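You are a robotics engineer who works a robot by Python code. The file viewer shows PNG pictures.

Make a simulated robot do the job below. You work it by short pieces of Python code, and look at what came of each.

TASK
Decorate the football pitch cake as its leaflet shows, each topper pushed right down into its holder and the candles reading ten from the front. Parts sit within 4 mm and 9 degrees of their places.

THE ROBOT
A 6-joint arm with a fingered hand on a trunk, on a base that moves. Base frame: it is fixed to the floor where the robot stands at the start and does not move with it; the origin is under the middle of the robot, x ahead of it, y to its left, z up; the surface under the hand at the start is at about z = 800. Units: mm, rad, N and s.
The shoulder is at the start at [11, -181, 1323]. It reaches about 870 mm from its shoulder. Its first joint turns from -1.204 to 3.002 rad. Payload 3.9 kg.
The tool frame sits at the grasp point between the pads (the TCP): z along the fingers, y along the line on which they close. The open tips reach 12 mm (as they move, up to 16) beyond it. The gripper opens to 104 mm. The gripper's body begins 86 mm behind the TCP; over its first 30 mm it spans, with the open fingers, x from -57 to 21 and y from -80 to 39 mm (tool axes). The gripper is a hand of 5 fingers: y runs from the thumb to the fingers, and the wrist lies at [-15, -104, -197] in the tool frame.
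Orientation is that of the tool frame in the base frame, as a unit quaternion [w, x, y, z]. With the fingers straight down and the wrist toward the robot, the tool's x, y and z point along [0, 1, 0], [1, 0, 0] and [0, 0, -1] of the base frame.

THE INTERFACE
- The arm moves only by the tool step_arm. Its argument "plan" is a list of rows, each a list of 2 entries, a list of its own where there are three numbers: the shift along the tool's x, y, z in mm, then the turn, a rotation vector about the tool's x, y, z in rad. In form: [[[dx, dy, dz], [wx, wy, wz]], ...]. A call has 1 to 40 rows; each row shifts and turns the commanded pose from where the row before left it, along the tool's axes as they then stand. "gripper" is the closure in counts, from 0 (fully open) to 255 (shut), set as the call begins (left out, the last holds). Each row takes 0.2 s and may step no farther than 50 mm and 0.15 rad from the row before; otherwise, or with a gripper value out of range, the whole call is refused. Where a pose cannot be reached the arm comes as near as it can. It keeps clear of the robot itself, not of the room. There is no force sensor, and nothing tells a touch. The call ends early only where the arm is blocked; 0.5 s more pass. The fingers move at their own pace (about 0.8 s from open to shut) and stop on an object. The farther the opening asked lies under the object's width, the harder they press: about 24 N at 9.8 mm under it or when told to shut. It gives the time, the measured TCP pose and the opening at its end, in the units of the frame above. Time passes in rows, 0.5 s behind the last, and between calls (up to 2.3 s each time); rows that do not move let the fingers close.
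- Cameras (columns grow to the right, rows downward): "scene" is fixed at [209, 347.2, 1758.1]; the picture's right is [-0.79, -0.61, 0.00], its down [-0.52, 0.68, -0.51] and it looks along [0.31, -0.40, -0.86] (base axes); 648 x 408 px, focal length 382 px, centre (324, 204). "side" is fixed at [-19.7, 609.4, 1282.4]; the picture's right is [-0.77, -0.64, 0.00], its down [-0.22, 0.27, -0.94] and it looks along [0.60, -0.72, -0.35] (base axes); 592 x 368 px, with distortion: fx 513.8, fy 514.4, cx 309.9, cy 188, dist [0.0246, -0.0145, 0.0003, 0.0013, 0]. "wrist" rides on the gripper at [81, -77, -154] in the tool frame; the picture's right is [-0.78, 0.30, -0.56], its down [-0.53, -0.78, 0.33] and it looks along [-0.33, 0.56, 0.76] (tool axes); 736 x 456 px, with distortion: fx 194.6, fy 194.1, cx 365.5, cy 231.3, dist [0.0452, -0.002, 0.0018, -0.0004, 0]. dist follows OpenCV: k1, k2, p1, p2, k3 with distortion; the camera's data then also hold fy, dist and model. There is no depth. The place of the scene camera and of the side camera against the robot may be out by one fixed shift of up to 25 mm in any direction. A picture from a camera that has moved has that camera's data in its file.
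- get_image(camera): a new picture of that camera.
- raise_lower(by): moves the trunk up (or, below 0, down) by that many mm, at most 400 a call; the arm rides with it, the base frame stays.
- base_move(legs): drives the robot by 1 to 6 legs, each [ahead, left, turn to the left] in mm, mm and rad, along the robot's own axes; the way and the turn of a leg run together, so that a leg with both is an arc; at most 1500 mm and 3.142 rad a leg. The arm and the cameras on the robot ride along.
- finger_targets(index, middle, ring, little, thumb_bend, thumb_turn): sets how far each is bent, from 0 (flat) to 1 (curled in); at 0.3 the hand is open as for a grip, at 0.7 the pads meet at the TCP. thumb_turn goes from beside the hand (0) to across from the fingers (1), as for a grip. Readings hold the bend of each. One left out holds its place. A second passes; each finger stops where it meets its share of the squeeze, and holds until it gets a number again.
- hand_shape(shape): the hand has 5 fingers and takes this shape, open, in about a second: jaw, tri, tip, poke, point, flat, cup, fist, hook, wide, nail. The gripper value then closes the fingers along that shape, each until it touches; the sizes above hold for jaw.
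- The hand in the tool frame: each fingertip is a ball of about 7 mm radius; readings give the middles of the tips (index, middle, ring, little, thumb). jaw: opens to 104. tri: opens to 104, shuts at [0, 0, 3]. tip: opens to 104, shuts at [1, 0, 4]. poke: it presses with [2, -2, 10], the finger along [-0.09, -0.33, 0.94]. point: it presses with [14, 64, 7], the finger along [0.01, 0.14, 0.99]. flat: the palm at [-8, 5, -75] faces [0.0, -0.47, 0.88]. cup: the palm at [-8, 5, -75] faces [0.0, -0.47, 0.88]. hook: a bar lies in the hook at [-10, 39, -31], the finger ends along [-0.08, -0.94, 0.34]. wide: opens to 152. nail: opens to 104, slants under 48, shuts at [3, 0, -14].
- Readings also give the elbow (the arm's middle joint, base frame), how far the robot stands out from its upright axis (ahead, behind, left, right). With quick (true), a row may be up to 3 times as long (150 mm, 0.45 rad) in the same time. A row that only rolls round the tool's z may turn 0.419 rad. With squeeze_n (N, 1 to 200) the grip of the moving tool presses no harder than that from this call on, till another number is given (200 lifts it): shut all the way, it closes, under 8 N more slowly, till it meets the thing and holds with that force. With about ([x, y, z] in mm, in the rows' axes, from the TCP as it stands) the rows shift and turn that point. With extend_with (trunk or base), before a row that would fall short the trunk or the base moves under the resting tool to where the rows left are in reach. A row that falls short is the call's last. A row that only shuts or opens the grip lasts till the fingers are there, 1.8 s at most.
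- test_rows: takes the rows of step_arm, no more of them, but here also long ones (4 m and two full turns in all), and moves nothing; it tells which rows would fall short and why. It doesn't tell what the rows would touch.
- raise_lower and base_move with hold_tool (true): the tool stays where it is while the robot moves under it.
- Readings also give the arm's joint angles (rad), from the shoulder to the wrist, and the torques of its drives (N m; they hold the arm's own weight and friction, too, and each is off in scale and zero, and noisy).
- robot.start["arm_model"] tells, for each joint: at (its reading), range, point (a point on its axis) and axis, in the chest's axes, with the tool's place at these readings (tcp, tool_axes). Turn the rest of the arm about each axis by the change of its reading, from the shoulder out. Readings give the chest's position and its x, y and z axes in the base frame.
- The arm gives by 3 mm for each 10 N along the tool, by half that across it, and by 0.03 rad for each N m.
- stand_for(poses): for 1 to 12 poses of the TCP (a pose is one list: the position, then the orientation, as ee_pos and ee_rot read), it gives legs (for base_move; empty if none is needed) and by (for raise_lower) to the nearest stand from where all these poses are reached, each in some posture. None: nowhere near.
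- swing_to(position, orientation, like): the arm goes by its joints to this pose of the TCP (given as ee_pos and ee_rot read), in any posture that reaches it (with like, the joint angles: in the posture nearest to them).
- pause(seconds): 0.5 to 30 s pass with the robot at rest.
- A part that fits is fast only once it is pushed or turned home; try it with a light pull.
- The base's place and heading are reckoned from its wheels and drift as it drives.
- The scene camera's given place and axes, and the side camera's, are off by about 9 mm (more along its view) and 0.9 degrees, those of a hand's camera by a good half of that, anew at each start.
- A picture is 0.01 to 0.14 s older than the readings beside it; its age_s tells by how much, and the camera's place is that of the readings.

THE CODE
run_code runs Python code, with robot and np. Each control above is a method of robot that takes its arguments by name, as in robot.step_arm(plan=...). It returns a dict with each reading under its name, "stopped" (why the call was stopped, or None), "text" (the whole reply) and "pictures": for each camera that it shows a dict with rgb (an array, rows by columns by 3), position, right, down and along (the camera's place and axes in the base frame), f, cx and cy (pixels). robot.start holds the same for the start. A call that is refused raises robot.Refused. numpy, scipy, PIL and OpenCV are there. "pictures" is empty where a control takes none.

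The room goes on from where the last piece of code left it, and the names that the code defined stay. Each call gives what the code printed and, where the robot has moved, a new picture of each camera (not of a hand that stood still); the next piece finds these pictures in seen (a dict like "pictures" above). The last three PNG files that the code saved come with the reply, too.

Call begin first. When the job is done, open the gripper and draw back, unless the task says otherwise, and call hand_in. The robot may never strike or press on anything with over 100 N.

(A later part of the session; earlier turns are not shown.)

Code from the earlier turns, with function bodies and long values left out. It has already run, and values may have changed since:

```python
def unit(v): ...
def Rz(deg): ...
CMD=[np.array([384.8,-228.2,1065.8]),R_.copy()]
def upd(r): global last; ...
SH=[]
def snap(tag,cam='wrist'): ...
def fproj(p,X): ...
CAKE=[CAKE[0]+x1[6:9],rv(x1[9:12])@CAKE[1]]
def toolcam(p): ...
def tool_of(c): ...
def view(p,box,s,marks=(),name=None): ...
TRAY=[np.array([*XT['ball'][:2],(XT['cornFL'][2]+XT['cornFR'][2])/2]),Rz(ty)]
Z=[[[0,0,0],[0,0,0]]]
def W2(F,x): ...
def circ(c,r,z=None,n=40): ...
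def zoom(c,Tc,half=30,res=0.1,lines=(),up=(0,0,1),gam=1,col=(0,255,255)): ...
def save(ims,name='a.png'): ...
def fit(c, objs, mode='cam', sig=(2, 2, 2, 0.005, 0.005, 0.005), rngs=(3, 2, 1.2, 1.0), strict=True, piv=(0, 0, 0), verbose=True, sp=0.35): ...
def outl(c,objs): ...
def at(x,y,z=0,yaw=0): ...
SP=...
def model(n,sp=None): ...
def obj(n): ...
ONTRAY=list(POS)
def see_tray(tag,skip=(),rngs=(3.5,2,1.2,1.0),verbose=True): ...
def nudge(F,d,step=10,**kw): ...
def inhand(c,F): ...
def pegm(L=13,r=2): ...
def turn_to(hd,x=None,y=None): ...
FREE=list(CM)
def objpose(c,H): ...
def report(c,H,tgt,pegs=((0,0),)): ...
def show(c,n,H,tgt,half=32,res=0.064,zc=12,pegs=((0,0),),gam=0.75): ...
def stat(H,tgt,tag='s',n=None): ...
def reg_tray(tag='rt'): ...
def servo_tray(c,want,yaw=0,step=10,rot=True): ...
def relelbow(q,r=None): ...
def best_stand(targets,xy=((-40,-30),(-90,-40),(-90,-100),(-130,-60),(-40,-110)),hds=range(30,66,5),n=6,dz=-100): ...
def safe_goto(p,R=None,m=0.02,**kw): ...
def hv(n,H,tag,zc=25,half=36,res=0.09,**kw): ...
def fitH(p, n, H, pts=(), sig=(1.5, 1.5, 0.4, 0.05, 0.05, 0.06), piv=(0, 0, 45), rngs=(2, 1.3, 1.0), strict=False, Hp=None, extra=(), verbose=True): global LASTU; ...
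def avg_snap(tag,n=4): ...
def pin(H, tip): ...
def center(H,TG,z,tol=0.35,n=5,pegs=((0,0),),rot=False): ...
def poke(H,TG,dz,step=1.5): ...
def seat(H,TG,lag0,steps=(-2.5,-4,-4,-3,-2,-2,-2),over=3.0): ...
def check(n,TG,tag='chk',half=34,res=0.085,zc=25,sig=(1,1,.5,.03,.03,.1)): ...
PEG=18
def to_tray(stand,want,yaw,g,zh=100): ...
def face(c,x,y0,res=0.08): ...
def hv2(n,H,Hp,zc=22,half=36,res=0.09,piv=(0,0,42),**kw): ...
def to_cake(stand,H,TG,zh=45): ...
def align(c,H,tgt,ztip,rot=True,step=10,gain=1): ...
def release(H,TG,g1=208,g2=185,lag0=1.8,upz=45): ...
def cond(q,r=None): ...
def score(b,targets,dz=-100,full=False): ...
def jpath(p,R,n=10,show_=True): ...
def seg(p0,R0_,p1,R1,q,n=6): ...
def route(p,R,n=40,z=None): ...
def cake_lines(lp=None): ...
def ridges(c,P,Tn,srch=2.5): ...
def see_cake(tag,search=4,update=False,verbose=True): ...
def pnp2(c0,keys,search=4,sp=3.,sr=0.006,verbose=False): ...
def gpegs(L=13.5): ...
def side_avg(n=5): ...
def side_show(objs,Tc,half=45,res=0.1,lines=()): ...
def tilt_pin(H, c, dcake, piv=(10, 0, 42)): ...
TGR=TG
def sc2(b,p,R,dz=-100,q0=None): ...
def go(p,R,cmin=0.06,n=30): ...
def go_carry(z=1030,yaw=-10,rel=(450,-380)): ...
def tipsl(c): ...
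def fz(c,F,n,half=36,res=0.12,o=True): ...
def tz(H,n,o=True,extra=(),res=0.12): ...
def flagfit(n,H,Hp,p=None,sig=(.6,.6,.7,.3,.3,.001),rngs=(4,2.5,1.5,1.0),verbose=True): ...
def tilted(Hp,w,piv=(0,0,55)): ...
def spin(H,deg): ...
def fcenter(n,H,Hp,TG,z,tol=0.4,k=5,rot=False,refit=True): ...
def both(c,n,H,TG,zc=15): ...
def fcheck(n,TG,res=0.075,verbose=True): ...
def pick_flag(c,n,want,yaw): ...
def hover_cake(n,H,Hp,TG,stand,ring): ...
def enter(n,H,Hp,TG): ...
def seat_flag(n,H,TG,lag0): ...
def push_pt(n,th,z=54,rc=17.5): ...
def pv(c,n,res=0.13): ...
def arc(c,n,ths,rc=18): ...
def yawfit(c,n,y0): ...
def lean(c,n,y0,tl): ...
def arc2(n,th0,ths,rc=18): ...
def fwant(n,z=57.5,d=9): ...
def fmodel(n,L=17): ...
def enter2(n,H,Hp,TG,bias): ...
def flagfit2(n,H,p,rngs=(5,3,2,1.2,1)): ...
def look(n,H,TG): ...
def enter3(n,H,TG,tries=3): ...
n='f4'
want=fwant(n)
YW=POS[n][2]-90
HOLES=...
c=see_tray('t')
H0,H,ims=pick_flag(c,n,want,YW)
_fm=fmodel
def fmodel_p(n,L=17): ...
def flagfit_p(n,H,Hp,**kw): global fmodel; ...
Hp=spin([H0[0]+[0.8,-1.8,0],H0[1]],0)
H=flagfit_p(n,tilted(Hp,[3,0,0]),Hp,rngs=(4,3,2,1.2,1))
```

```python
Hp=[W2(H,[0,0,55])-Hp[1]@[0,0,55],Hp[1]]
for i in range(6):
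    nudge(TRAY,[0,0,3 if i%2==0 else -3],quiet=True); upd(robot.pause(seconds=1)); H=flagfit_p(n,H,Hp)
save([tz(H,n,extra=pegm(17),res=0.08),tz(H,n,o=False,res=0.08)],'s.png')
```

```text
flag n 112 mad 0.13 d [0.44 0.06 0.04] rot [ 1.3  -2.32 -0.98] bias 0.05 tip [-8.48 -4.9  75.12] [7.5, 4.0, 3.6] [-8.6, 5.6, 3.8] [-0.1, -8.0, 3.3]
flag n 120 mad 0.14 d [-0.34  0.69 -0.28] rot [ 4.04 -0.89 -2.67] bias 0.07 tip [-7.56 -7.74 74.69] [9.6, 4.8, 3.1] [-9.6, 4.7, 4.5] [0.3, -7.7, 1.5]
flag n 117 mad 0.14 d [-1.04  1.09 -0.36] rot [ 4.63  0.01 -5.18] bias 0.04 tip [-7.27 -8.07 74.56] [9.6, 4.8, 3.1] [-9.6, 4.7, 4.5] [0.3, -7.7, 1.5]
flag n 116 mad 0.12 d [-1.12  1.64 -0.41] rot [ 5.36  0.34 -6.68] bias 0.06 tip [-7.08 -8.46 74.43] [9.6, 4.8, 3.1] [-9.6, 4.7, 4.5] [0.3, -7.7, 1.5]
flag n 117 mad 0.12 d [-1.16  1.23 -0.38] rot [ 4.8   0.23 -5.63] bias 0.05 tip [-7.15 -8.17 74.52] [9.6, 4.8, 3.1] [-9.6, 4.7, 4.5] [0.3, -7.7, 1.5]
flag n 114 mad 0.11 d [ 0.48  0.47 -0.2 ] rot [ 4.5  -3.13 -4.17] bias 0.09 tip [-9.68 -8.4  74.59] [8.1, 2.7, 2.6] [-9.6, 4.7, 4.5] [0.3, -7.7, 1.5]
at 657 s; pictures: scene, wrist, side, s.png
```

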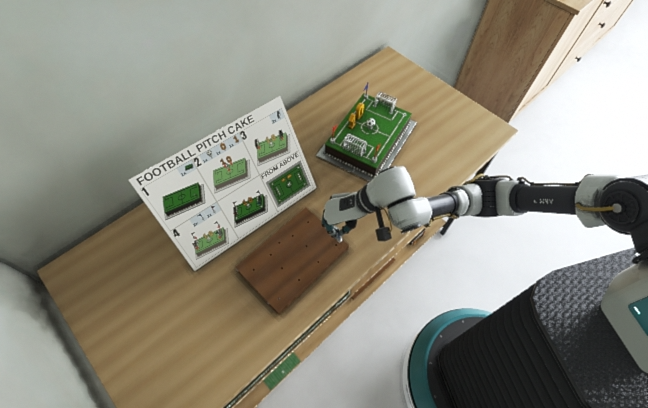

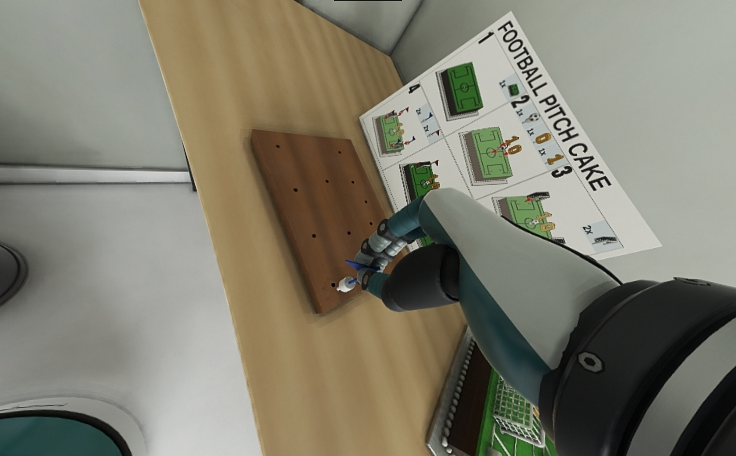

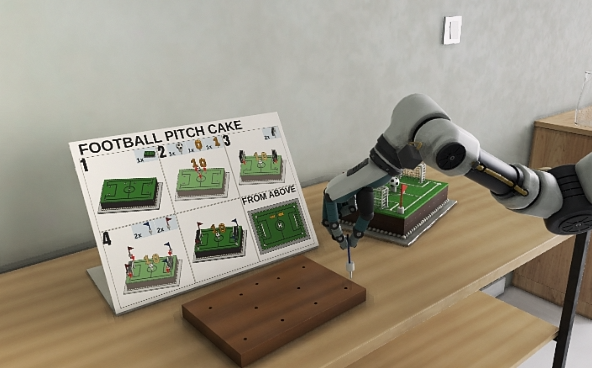

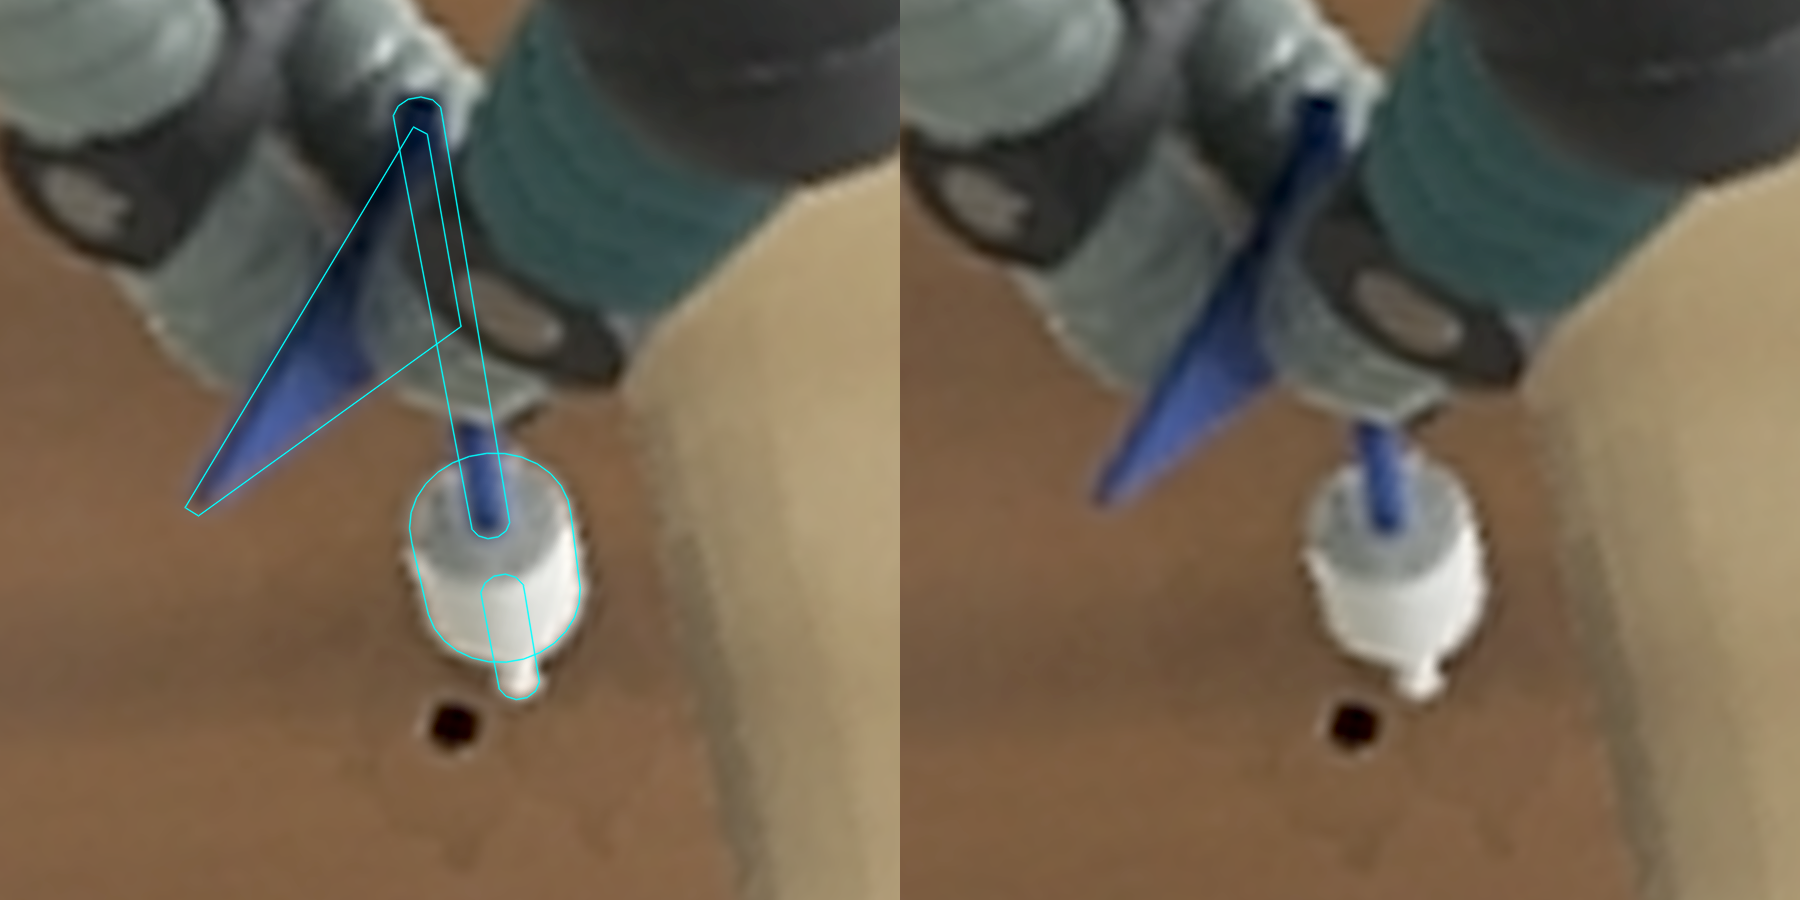

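```python
ONTRAY.remove(n); TG=at(-72,-112,0,90)
safe_goto([CMD[0][0],CMD[0][1],1030],step=15); H=flagfit_p(n,H,Hp)
Rt=CAKE[1]@TG[1]@H[1].T; pt=W2(CAKE,TG[0])-Rt@H[0]
bs=best_stand([(pt,Rt),(pt+[0,0,110],Rt)],xy=((-202,-133),(-150,-133),(-130,-80)),hds=range(-10,26,5),n=5); print(bs)
go_carry(); r=turn_to(bs[0][3]); assert not r['stopped']
H=flagfit_p(n,H,Hp,rngs=(5,3,2,1)); Hp=[W2(H,[0,0,55])-(Hp[1]@Rz(4))@[0,0,55],Hp[1]@Rz(4)] if False else Hp
stand=(bs[0][1],bs[0][2],bs[0][3]); r=turn_to(stand[2],stand[0],stand[1]); assert not r or not r['stopped']
H=flagfit_p(n,H,Hp,rngs=(5,3,2,1)); save([tz(H,n,extra=pegm(17),res=0.08)],'s2.png')
Rt=CAKE[1]@TG[1]@H[1].T; pt=W2(CAKE,TG[0])-Rt@H[0]
go([pt[0],pt[1],1030],Rt); safe_goto(pt+[0,0,PEG+65],step=15)
FREE.remove('FR')
c=see_cake('k1',search=14,update=True); H=flagfit_p(n,H,Hp,rngs=(5,3,2,1)); report(c,H,TG)
save([show(c,n,H,TG,half=70,res=0.16,zc=0)],'s.png')
```

```text
at [ 424.1   -2.4 1030.5] err [-0.6  -1.05  0.5 ] rot [ 0.24 -0.23 -0.19] open 0.2 q [ 0.5   0.73  2.04  0.54 -1.8   0.54] 
flag n 117 mad 0.12 d [ 0.01  0.59 -0.17] rot [ 4.76 -2.4  -4.47] bias 0.09 tip [-9.25 -8.63 74.65] [8.1, 2.7, 2.6] [-9.6, 4.7, 4.5] [0.3, -7.7, 1.5]
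[((0.62, 0.62, 418, 1324, 0.248), -202, -133, 5), ((0.61, 0.61, 446, 1303, 0.239), -130, -80, 10), ((0.61, 0.61, 440, 1307, 0.261), -202, -133, 15), ((0.6, 0.6, 427, 1308, 0.271), -202, -133, 10), ((0.57, 0.57, 393, 1295, 0.263), -130, -80, -10)]
direct [  0.23   0.05 235.42]
[ 452.39  -31.06 1030.  ] 39.977383355189104 [  0.26   0.14 203.34] [  0.25   0.05 214.6 ]
at [ 451.3  -31.5 1031.6] err [-1.09 -0.44  1.6 ] rot [-0.04 -0.36  0.12] open 0.0 q [ 0.39  1.03  1.99  0.84 -1.55  0.52] 
at [ 375.6  -22.2 1029.7] err [-0.49 -1.64 -0.3 ] rot [ 0.07 -0.41 -0.2 ] open 0.0 q [ 0.2   1.17  2.27  0.87 -1.5   0.79] 
base [-200.7 -130.4] 4.5263665815335035 tcp [ 269.9 -477.6 1030.7] cmd diff [-7.99 -3.9   0.7 ] [-0.26 -0.39 -0.53]
flag n 110 mad 0.12 d [-0.25 -0.07  0.1 ] rot [ 3.3  -0.47 -2.56] bias -0.10 tip [-6.92 -7.56 75.13] [7.7, 3.8, 3.2] [-10.0, 4.2, 3.4] [-0.8, -8.1, 2.9]
flag n 107 mad 0.14 d [-0.27 -0.06  0.09] rot [ 3.32 -0.44 -2.61] bias -0.09 tip [-6.89 -7.58 75.13] [7.7, 3.8, 3.2] [-10.0, 4.2, 3.4] [-0.8, -8.1, 2.9]
direct [  0.28   0.13 354.52]
at [ 507.4 -510.7 1028.9] err [-0.48  0.51 -1.1 ] rot [ 0.07  0.3  -0.01] open 0.0 q [ 1.12  0.41  1.01  0.37 -1.41 -0.18] 
at [ 509.5 -510.8  996.6] err [ 1.62  0.41 -0.87] rot [-0.    0.21 -0.17] open 0.0 q [ 1.07  0.41  1.    0.38 -1.35 -0.18] 
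pnp2 [] 256 mad 0.06 shift [-0.21  2.25  2.29]
cake [ 567.77 -401.79  854.62] 4.868982095823089
tool in cake [ -67.81 -103.52  141.22] yaw -2.44 z axis [  3.3    0.72 -57.2 ]
flag n 118 mad 0.18 d [ 0.1   0.12 -0.12] rot [ 2.15  0.19 -3.86] bias 0.04 tip [-5.72 -5.92 75.  ] [8.6, 4.0, 2.8] [-7.0, 3.7, 4.1] [-0.1, -7.0, 2.9]
  base [ 2.11  3.79 83.92] tips [array([ 2.37,  3.97, 65.92])] rot [ 0.55 -0.83  1.34]
at 668 s; pictures: scene, wrist, side, s2.png, s.png
```

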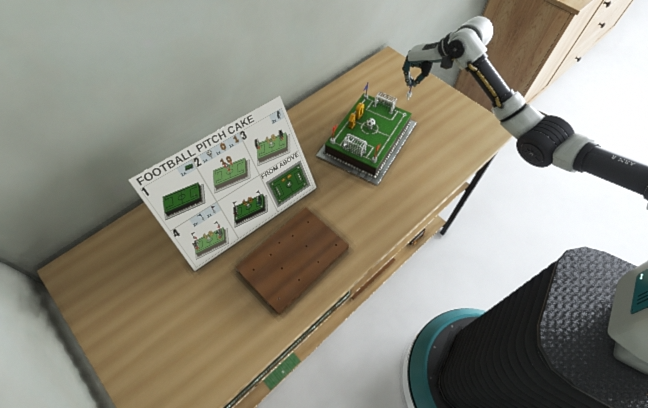

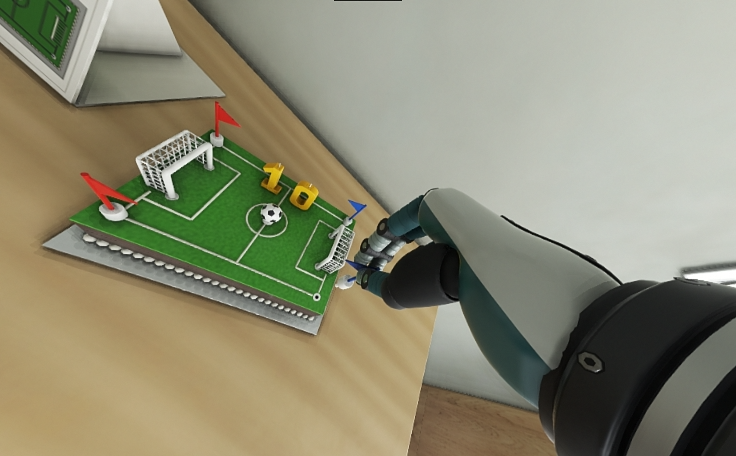

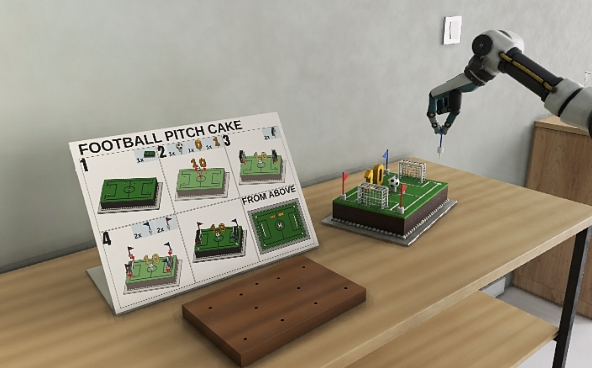

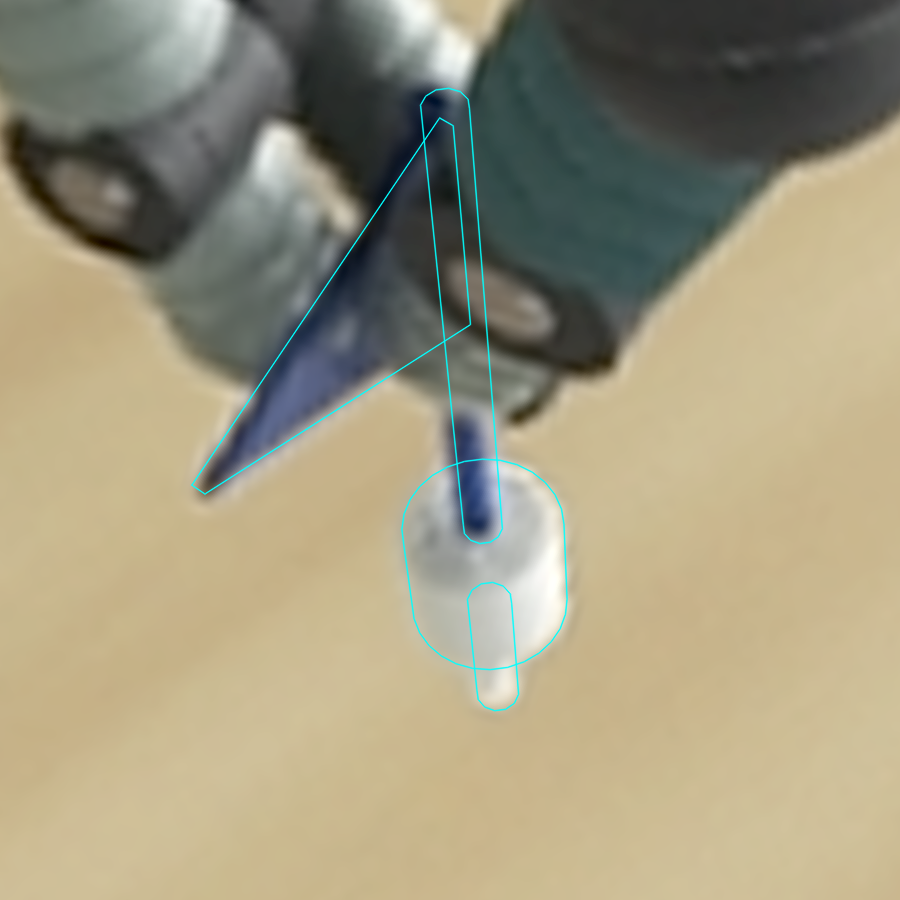

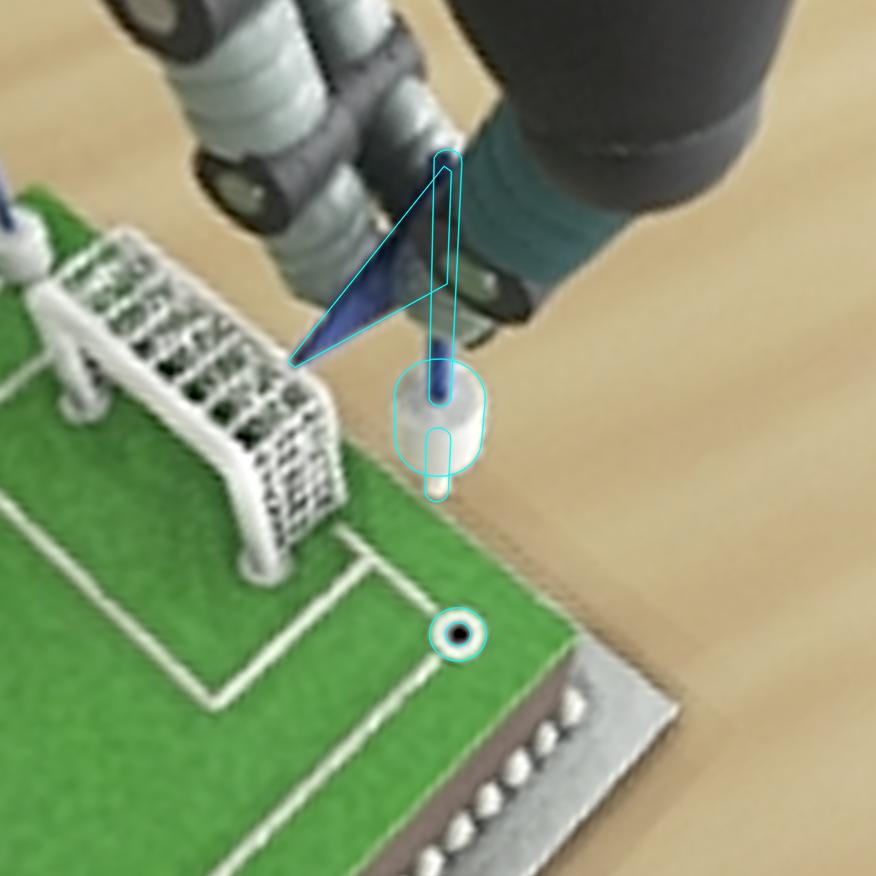

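```python
align(c,H,TG,25,rot=True); c=see_cake('cc',verbose=False); H=flagfit_p(n,H,Hp,rngs=(5,3,2,1)); report(c,H,TG)
align(c,H,TG,14,rot=True); c=see_cake('cc',verbose=False); H=flagfit_p(n,H,Hp,rngs=(5,3,2,1)); report(c,H,TG)
save([show(c,n,H,TG,half=42,res=0.1,zc=15)],'s2.png')
c,H,lag0,ok=enter3(n,H,TG,tries=2); print(ok)
```

```text
flag n 115 mad 0.12 d [0.59 0.18 0.05] rot [-0.31  0.39 -2.61] bias 0.03 tip [-4.87 -2.74 75.24] [8.6, 4.0, 2.8] [-7.0, 3.7, 4.1] [0.5, -8.4, 4.7]
  base [ 2.49 -0.45 42.91] tips [array([ 3.27, -0.42, 24.92])] rot [ 0.1  -2.48 -0.87]
flag n 104 mad 0.14 d [0.68 0.21 0.01] rot [-0.28  0.43 -2.84] bias 0.04 tip [-4.73 -2.75 75.21] [8.6, 4.0, 2.8] [-7.0, 3.7, 4.1] [0.5, -8.4, 4.7]
  base [ 0.05  0.44 32.56] tips [array([ 0.06,  0.45, 14.56])] rot [ 0.02 -0.04  0.02]
  hover [-0.25  0.8  14.56] 46
  hover [ 0.42 -0.09  3.23] 45
down [ 1.17 -4.24  0.67] lag 2.7 45
  hover [-0.54 -2.14  2.34] 47
  hover [ 0.19 -0.45  4.55] 47
down [-2.4   1.3   0.26] lag 2.4 47
False
at 675 s; pictures: scene, wrist, side, s2.png, s.png
```

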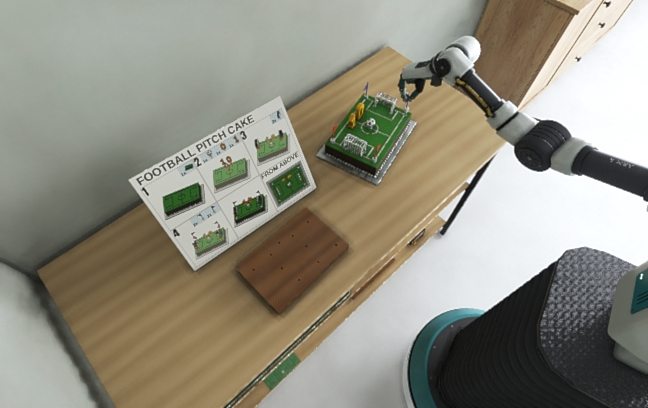

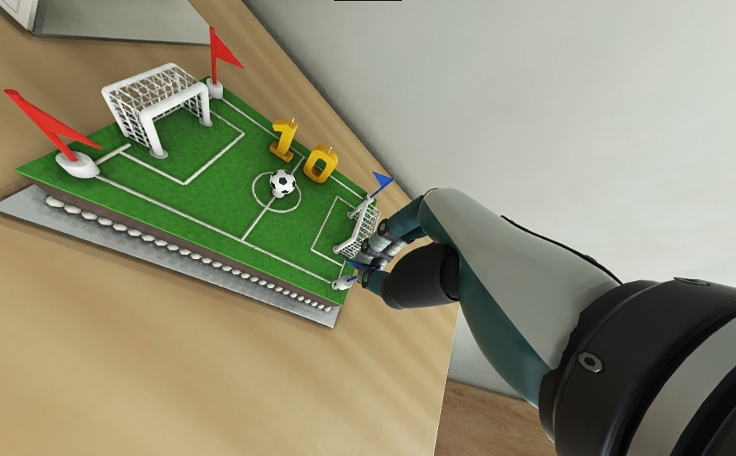

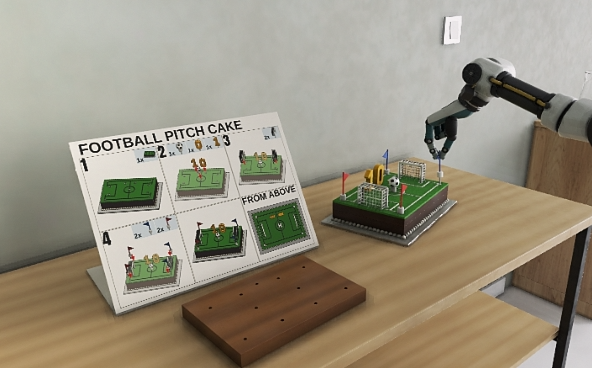

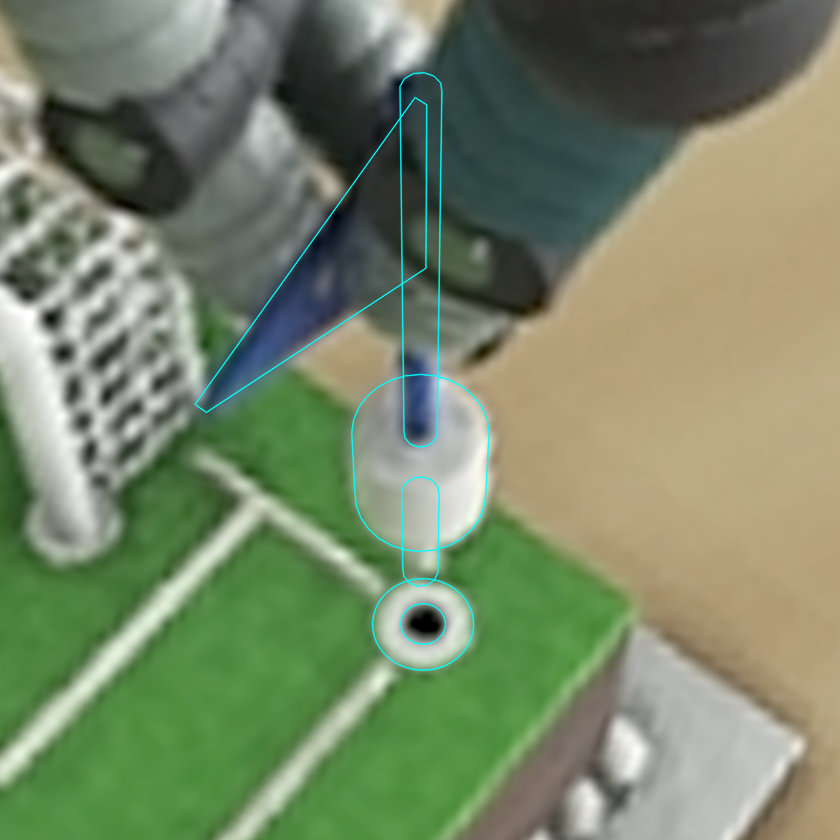

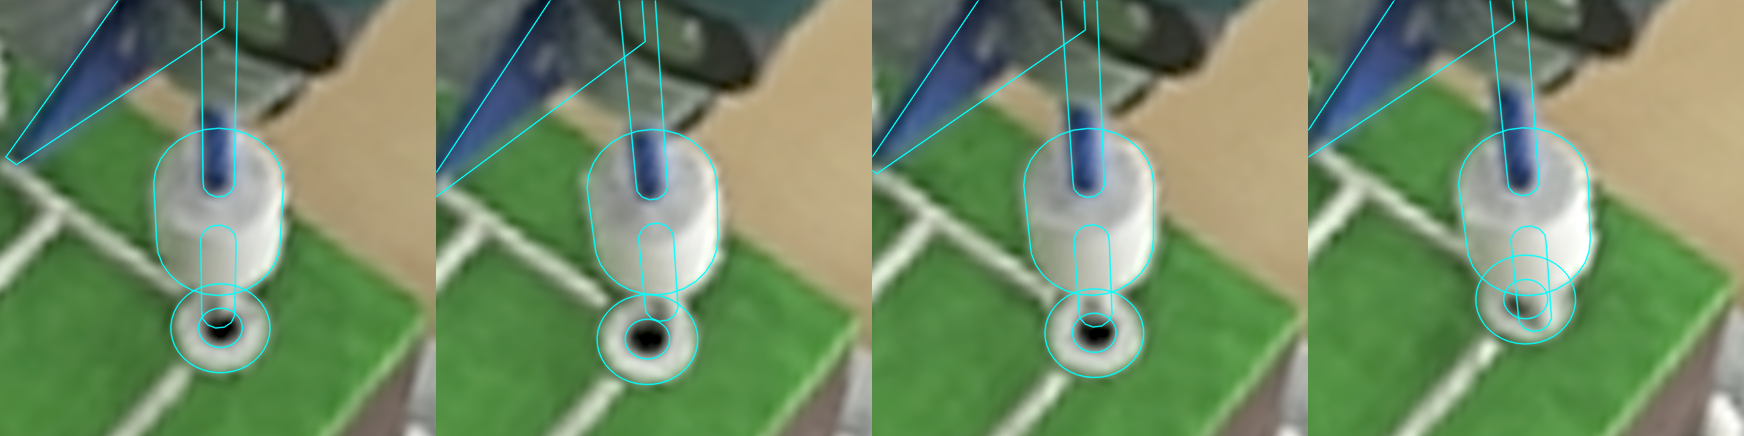

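```python
nudge(CAKE,[0,0,11],step=5,quiet=True)
for i in range(10):
    H=flagfit_p(n,H,Hp,rngs=(5,3,2,1)); upd(robot.step_arm(plan=Z))
c=see_cake('cc',verbose=False); H=flagfit_p(n,H,Hp,rngs=(5,3,2,1)); both(c,n,H,TG,zc=10)
```

```text
flag n 101 mad 0.15 d [ 0.3   0.46 -0.08] rot [ 3.4   1.18 -3.77] bias 0.09 tip [-4.31 -7.21 74.95] [9.5, 3.8, 3.4] [-8.8, 4.0, 3.5] [0.3, -7.7, 2.3]
flag n 98 mad 0.20 d [ 0.16  0.84 -0.16] rot [ 4.63  3.06 -5.84] bias 0.12 tip [-2.24 -8.51 74.68] [9.5, 3.8, 3.4] [-8.8, 4.0, 3.5] [0.3, -7.7, 2.3]
flag n 100 mad 0.17 d [ 0.4   1.42 -0.16] rot [ 5.3   2.88 -7.32] bias 0.11 tip [-2.37 -8.8  74.61] [9.5, 3.8, 3.4] [-8.8, 4.0, 3.5] [0.3, -7.7, 2.3]
flag n 99 mad 0.19 d [ 0.17  0.9  -0.14] rot [ 4.68  3.07 -5.91] bias 0.12 tip [-2.22 -8.53 74.69] [9.5, 3.8, 3.4] [-8.8, 4.0, 3.5] [0.3, -7.7, 2.3]
flag n 99 mad 0.19 d [ 0.19  0.91 -0.15] rot [ 4.68  3.04 -5.86] bias 0.12 tip [-2.24 -8.51 74.68] [9.5, 3.8, 3.4] [-8.8, 4.0, 3.5] [0.3, -7.7, 2.3]
flag n 96 mad 0.16 d [-0.11  0.81 -0.18] rot [ 4.57  3.43 -5.79] bias 0.13 tip [-2.03 -8.5  74.65] [9.5, 3.8, 3.4] [-8.8, 4.0, 3.5] [0.3, -7.7, 2.3]
flag n 96 mad 0.16 d [ 0.09  0.9  -0.18] rot [ 4.68  3.22 -6.  ] bias 0.14 tip [-2.12 -8.53 74.64] [9.5, 3.8, 3.4] [-8.8, 4.0, 3.5] [0.3, -7.7, 2.3]
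flag n 101 mad 0.19 d [ 0.26  1.25 -0.15] rot [ 5.1   3.02 -6.81] bias 0.11 tip [-2.3  -8.71 74.64] [9.5, 3.8, 3.4] [-8.8, 4.0, 3.5] [0.3, -7.7, 2.3]
flag n 98 mad 0.20 d [ 0.18  0.85 -0.15] rot [ 4.63  3.07 -5.79] bias 0.12 tip [-2.21 -8.51 74.69] [9.5, 3.8, 3.4] [-8.8, 4.0, 3.5] [0.3, -7.7, 2.3]
flag n 100 mad 0.17 d [ 0.23  0.75 -0.12] rot [ 4.48  2.9  -5.42] bias 0.11 tip [-2.35 -8.39 74.75] [9.5, 3.8, 3.4] [-8.8, 4.0, 3.5] [0.3, -7.7, 2.3]
flag n 98 mad 0.19 d [ 0.16  0.84 -0.18] rot [ 4.67  3.19 -5.74] bias 0.14 tip [-2.08 -8.57 74.65] [9.5, 3.8, 3.4] [-8.8, 4.0, 3.5] [0.3, -7.7, 2.3]
at 679 s; pictures: scene, wrist, side, s.png, s2.png
```

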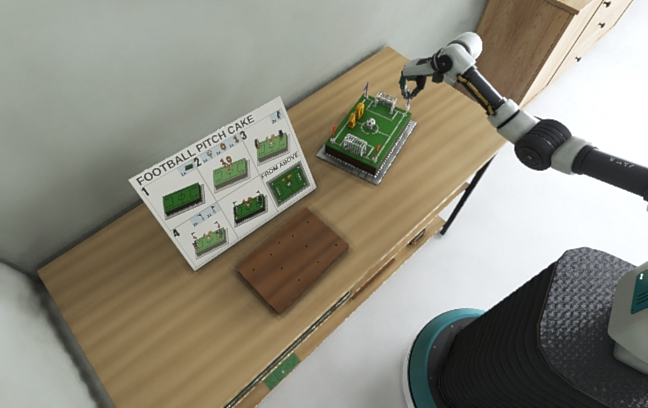

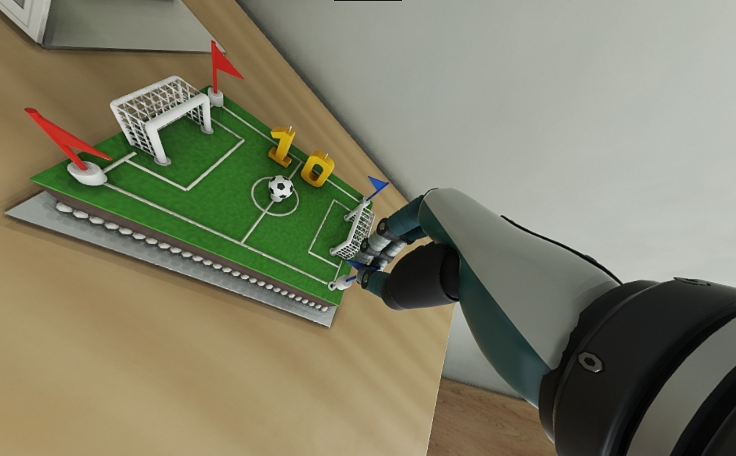

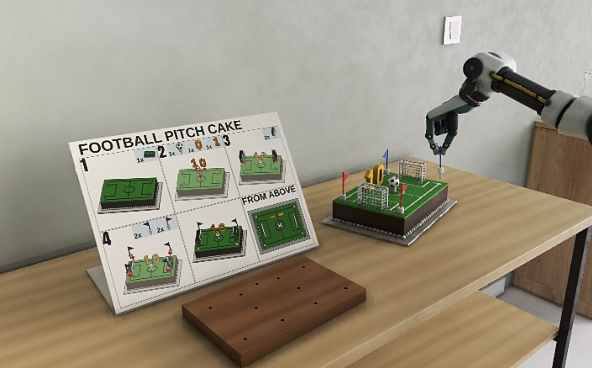

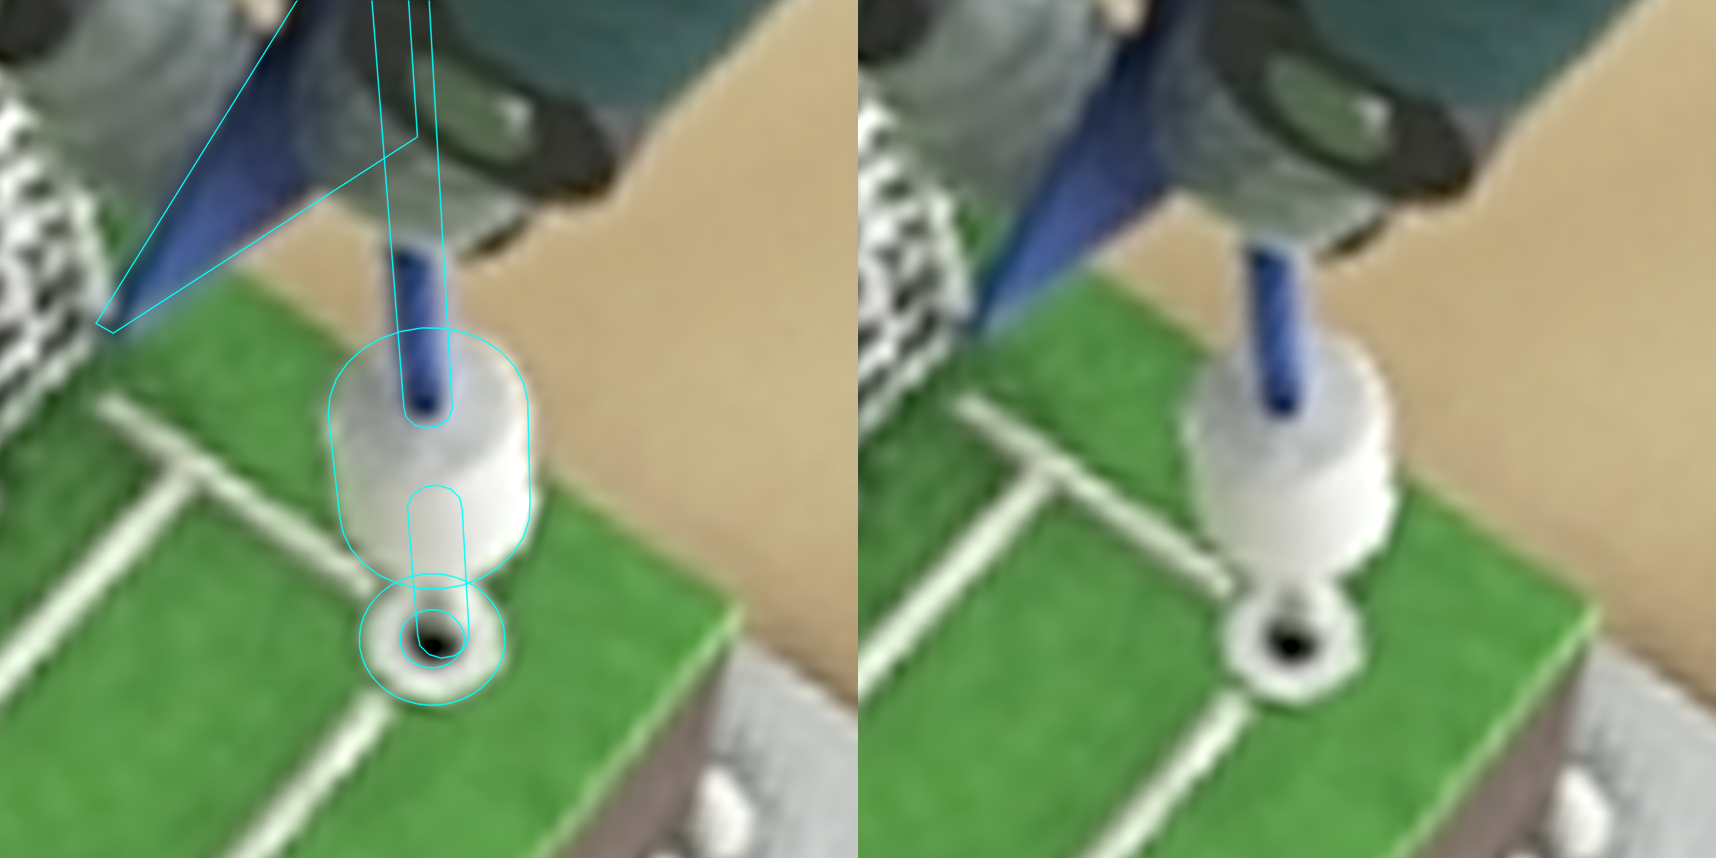

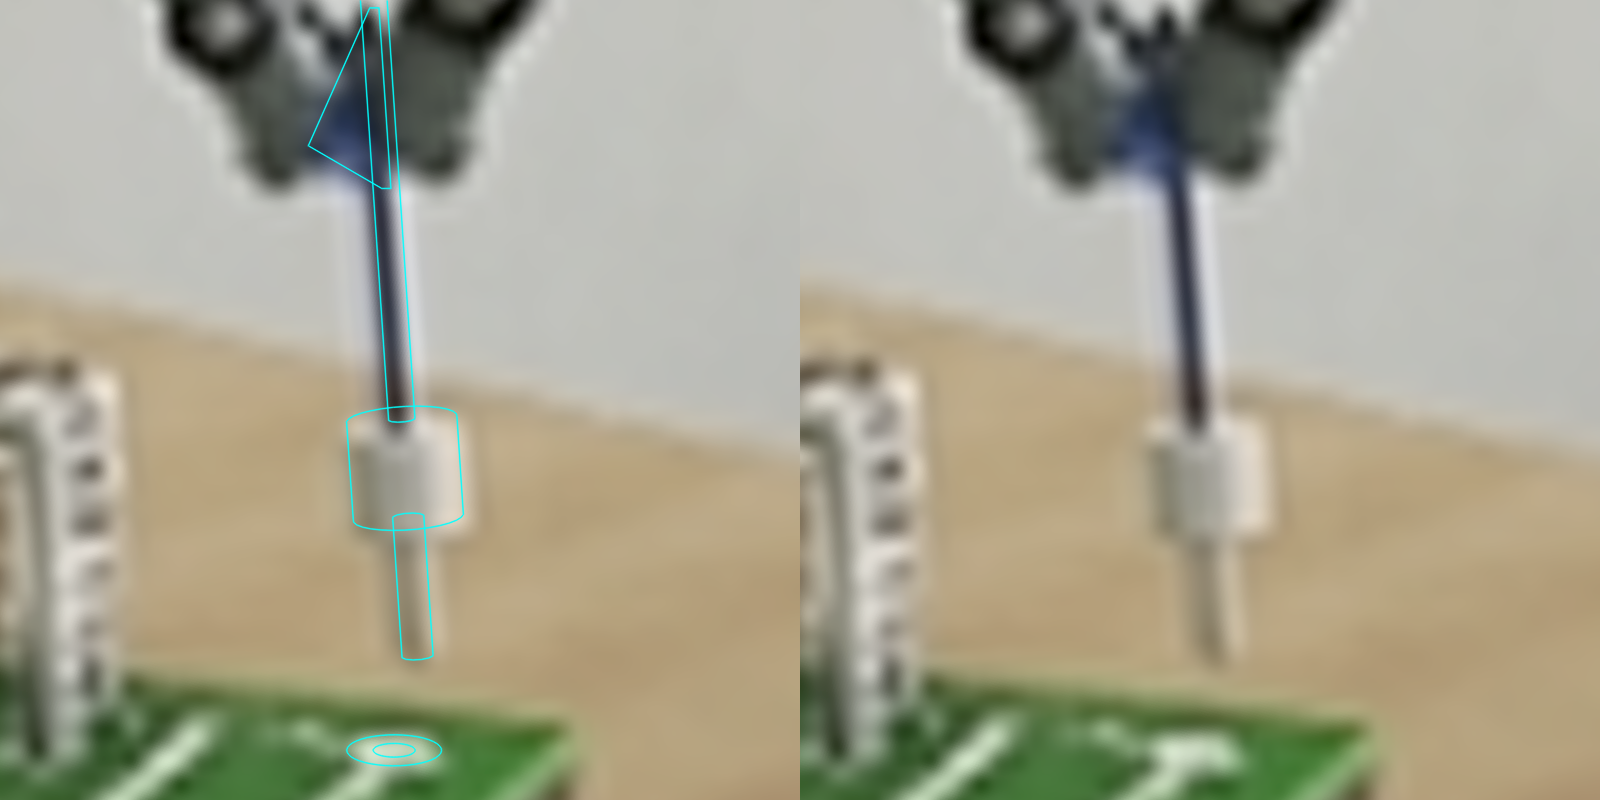

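```python
align(c,H,TG,19,rot=True); c=see_cake('cc',verbose=False); H=flagfit_p(n,H,Hp,rngs=(5,3,2,1)); report(c,H,TG)
Hb,k=flagfit2(n,H,snap('hv')); print('collar-only tip',W2(Hb,[0,0,-PEG]))
F=objpose(c,Hb); ca=dict(c); 
ims=np.mean([snap('hv')['rgb'].astype(float) for i in range(3)],0); ca['rgb']=ims.astype(np.uint8)
save([show(ca,n,Hb,TG,half=16,res=0.04,zc=-8), zoom(ca,W2(F,[0,0,-8]),16,0.04,gam=.75)[0]],'s.png')
save([side_show([(model(n)+pegm(18),F),(model('gR'),TGR)],W2(F,[0,0,5]),half=55,res=0.135,lines=[circ(TG[0],r) for r in(2.65,6)])],'s2.png')
```

```text
flag n 113 mad 0.11 d [ 0.2   0.84 -0.13] rot [ 4.64  2.74 -5.47] bias 0.07 tip [-2.59 -8.5  74.73] [9.5, 3.8, 3.4] [-8.8, 4.0, 3.5] [0.3, -7.7, 2.3]
  base [ 0.36 -0.09 37.32] tips [array([ 0.37, -0.23, 19.32])] rot [-0.42 -0.01 -0.22]
collar-only tip [-2.7  -8.4  74.74]
at 680 s; pictures: scene, wrist, side, s.png, s2.png
```

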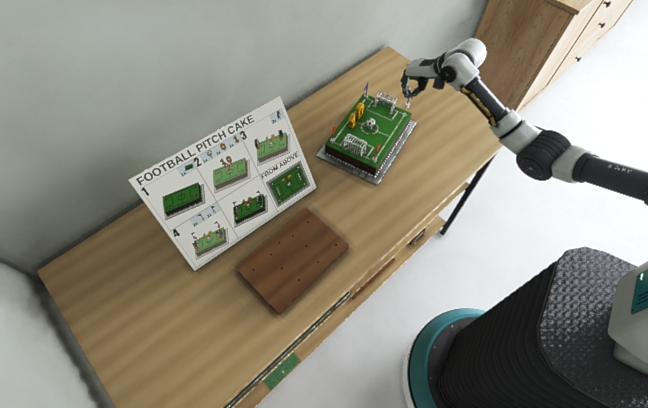

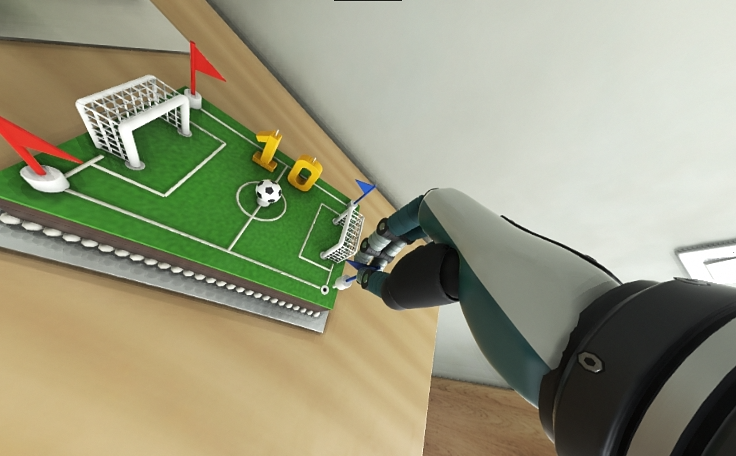

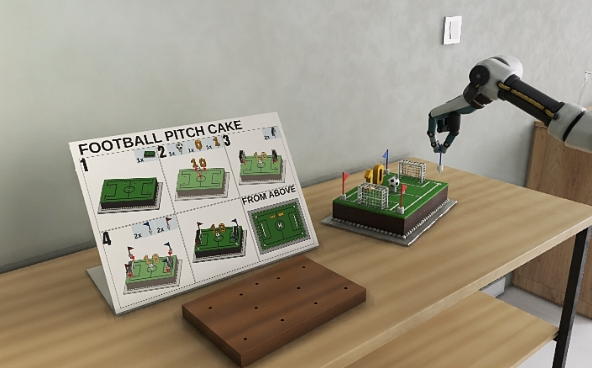

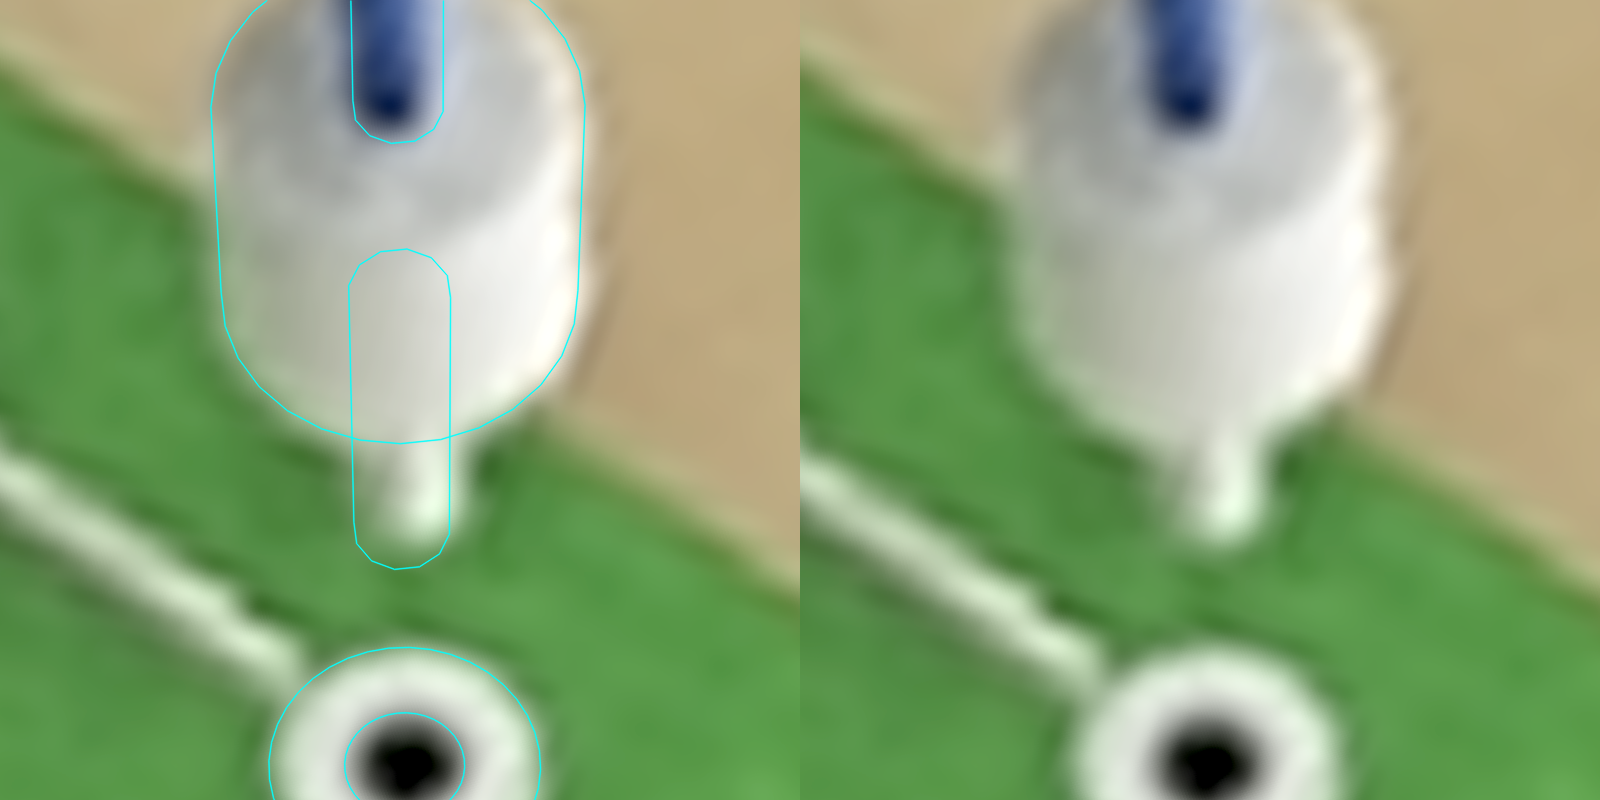

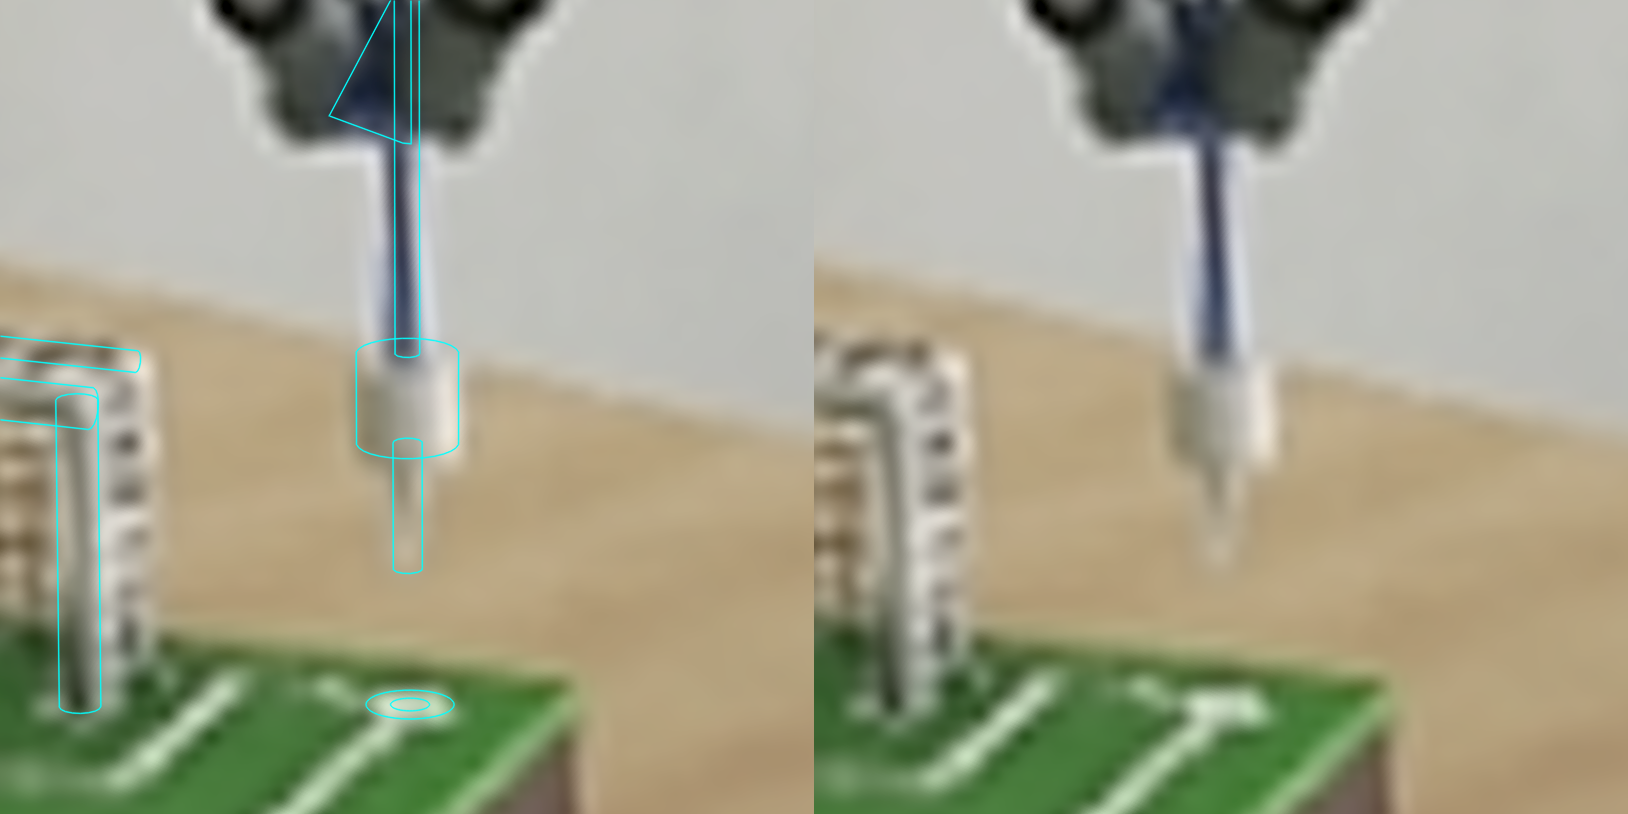

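```python
CT=toolcam(SH[-1] if SH[-1]['tag']=='hv' else snap('hv'))['position']; ray=unit(W2(Hb,[0,0,5])-CT)
H=[Hb[0]+ray*1.3/ray[2],Hb[1]]; Hp=[Hp[0]+ray*1.3/ray[2],Hp[1]]
def look(n,H,TG):
    c=see_cake('cc',verbose=False); H,k=flagfit2(n,H,SH[-1]); e=W2(objpose(c,H),[0,0,-PEG])-TG[0]+BI
    lag=tool_of(c)[0][2]-(CMD[0][2]-CAKE[0][2]); return c,H,e,lag,k
BI=0.3*np.array([0.63,-0.77,0])
def enter3(n,H,TG,tries=2):
    ims=[]
    for t in range(tries):
        for i in range(9):
            c,H,e,lag0,k=look(n,H,TG); print('  hover',e,k)
            if np.hypot(*e[:2])<0.55 and 1.3<e[2]<3.8: break
            d=np.array([0,0,2.6])-e; nudge(CAKE,d*(1 if np.linalg.norm(d)>2 else 0.7),step=8,quiet=True)
        else: continue
        ims.append(show(c,n,H,TG,half=24,res=0.11,zc=5))
        nudge(CAKE,[0,0,-e[2]-2.6],step=7,quiet=True,contact=True)
        c,H2,e2,lag,k=look(n,H,TG); print('down',e2,'lag %.1f'%(lag-lag0),k); ims.append(show(c,n,H2,TG,half=24,res=0.11,zc=5))
        if np.hypot(*e2[:2])<1.4 and lag-lag0<1.3: save(ims[-4:],'s.png'); return c,H2,lag0,True
        nudge(CAKE,[0,0,6],step=3,quiet=True); H=H2
    save(ims[-4:],'s.png'); return c,H,lag0,False
c,H,lag0,ok=enter3(n,H,TG,tries=2); print(ok)
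```

```text
hover [ 1.27 -1.39 18.09] 49
  hover [0.54 0.72 2.18] 49
  hover [0.52 0.16 2.88] 48
down [ 0.27 -0.74 -2.03] lag 0.6 49
True
at 682 s; pictures: scene, wrist, side, s.png
```

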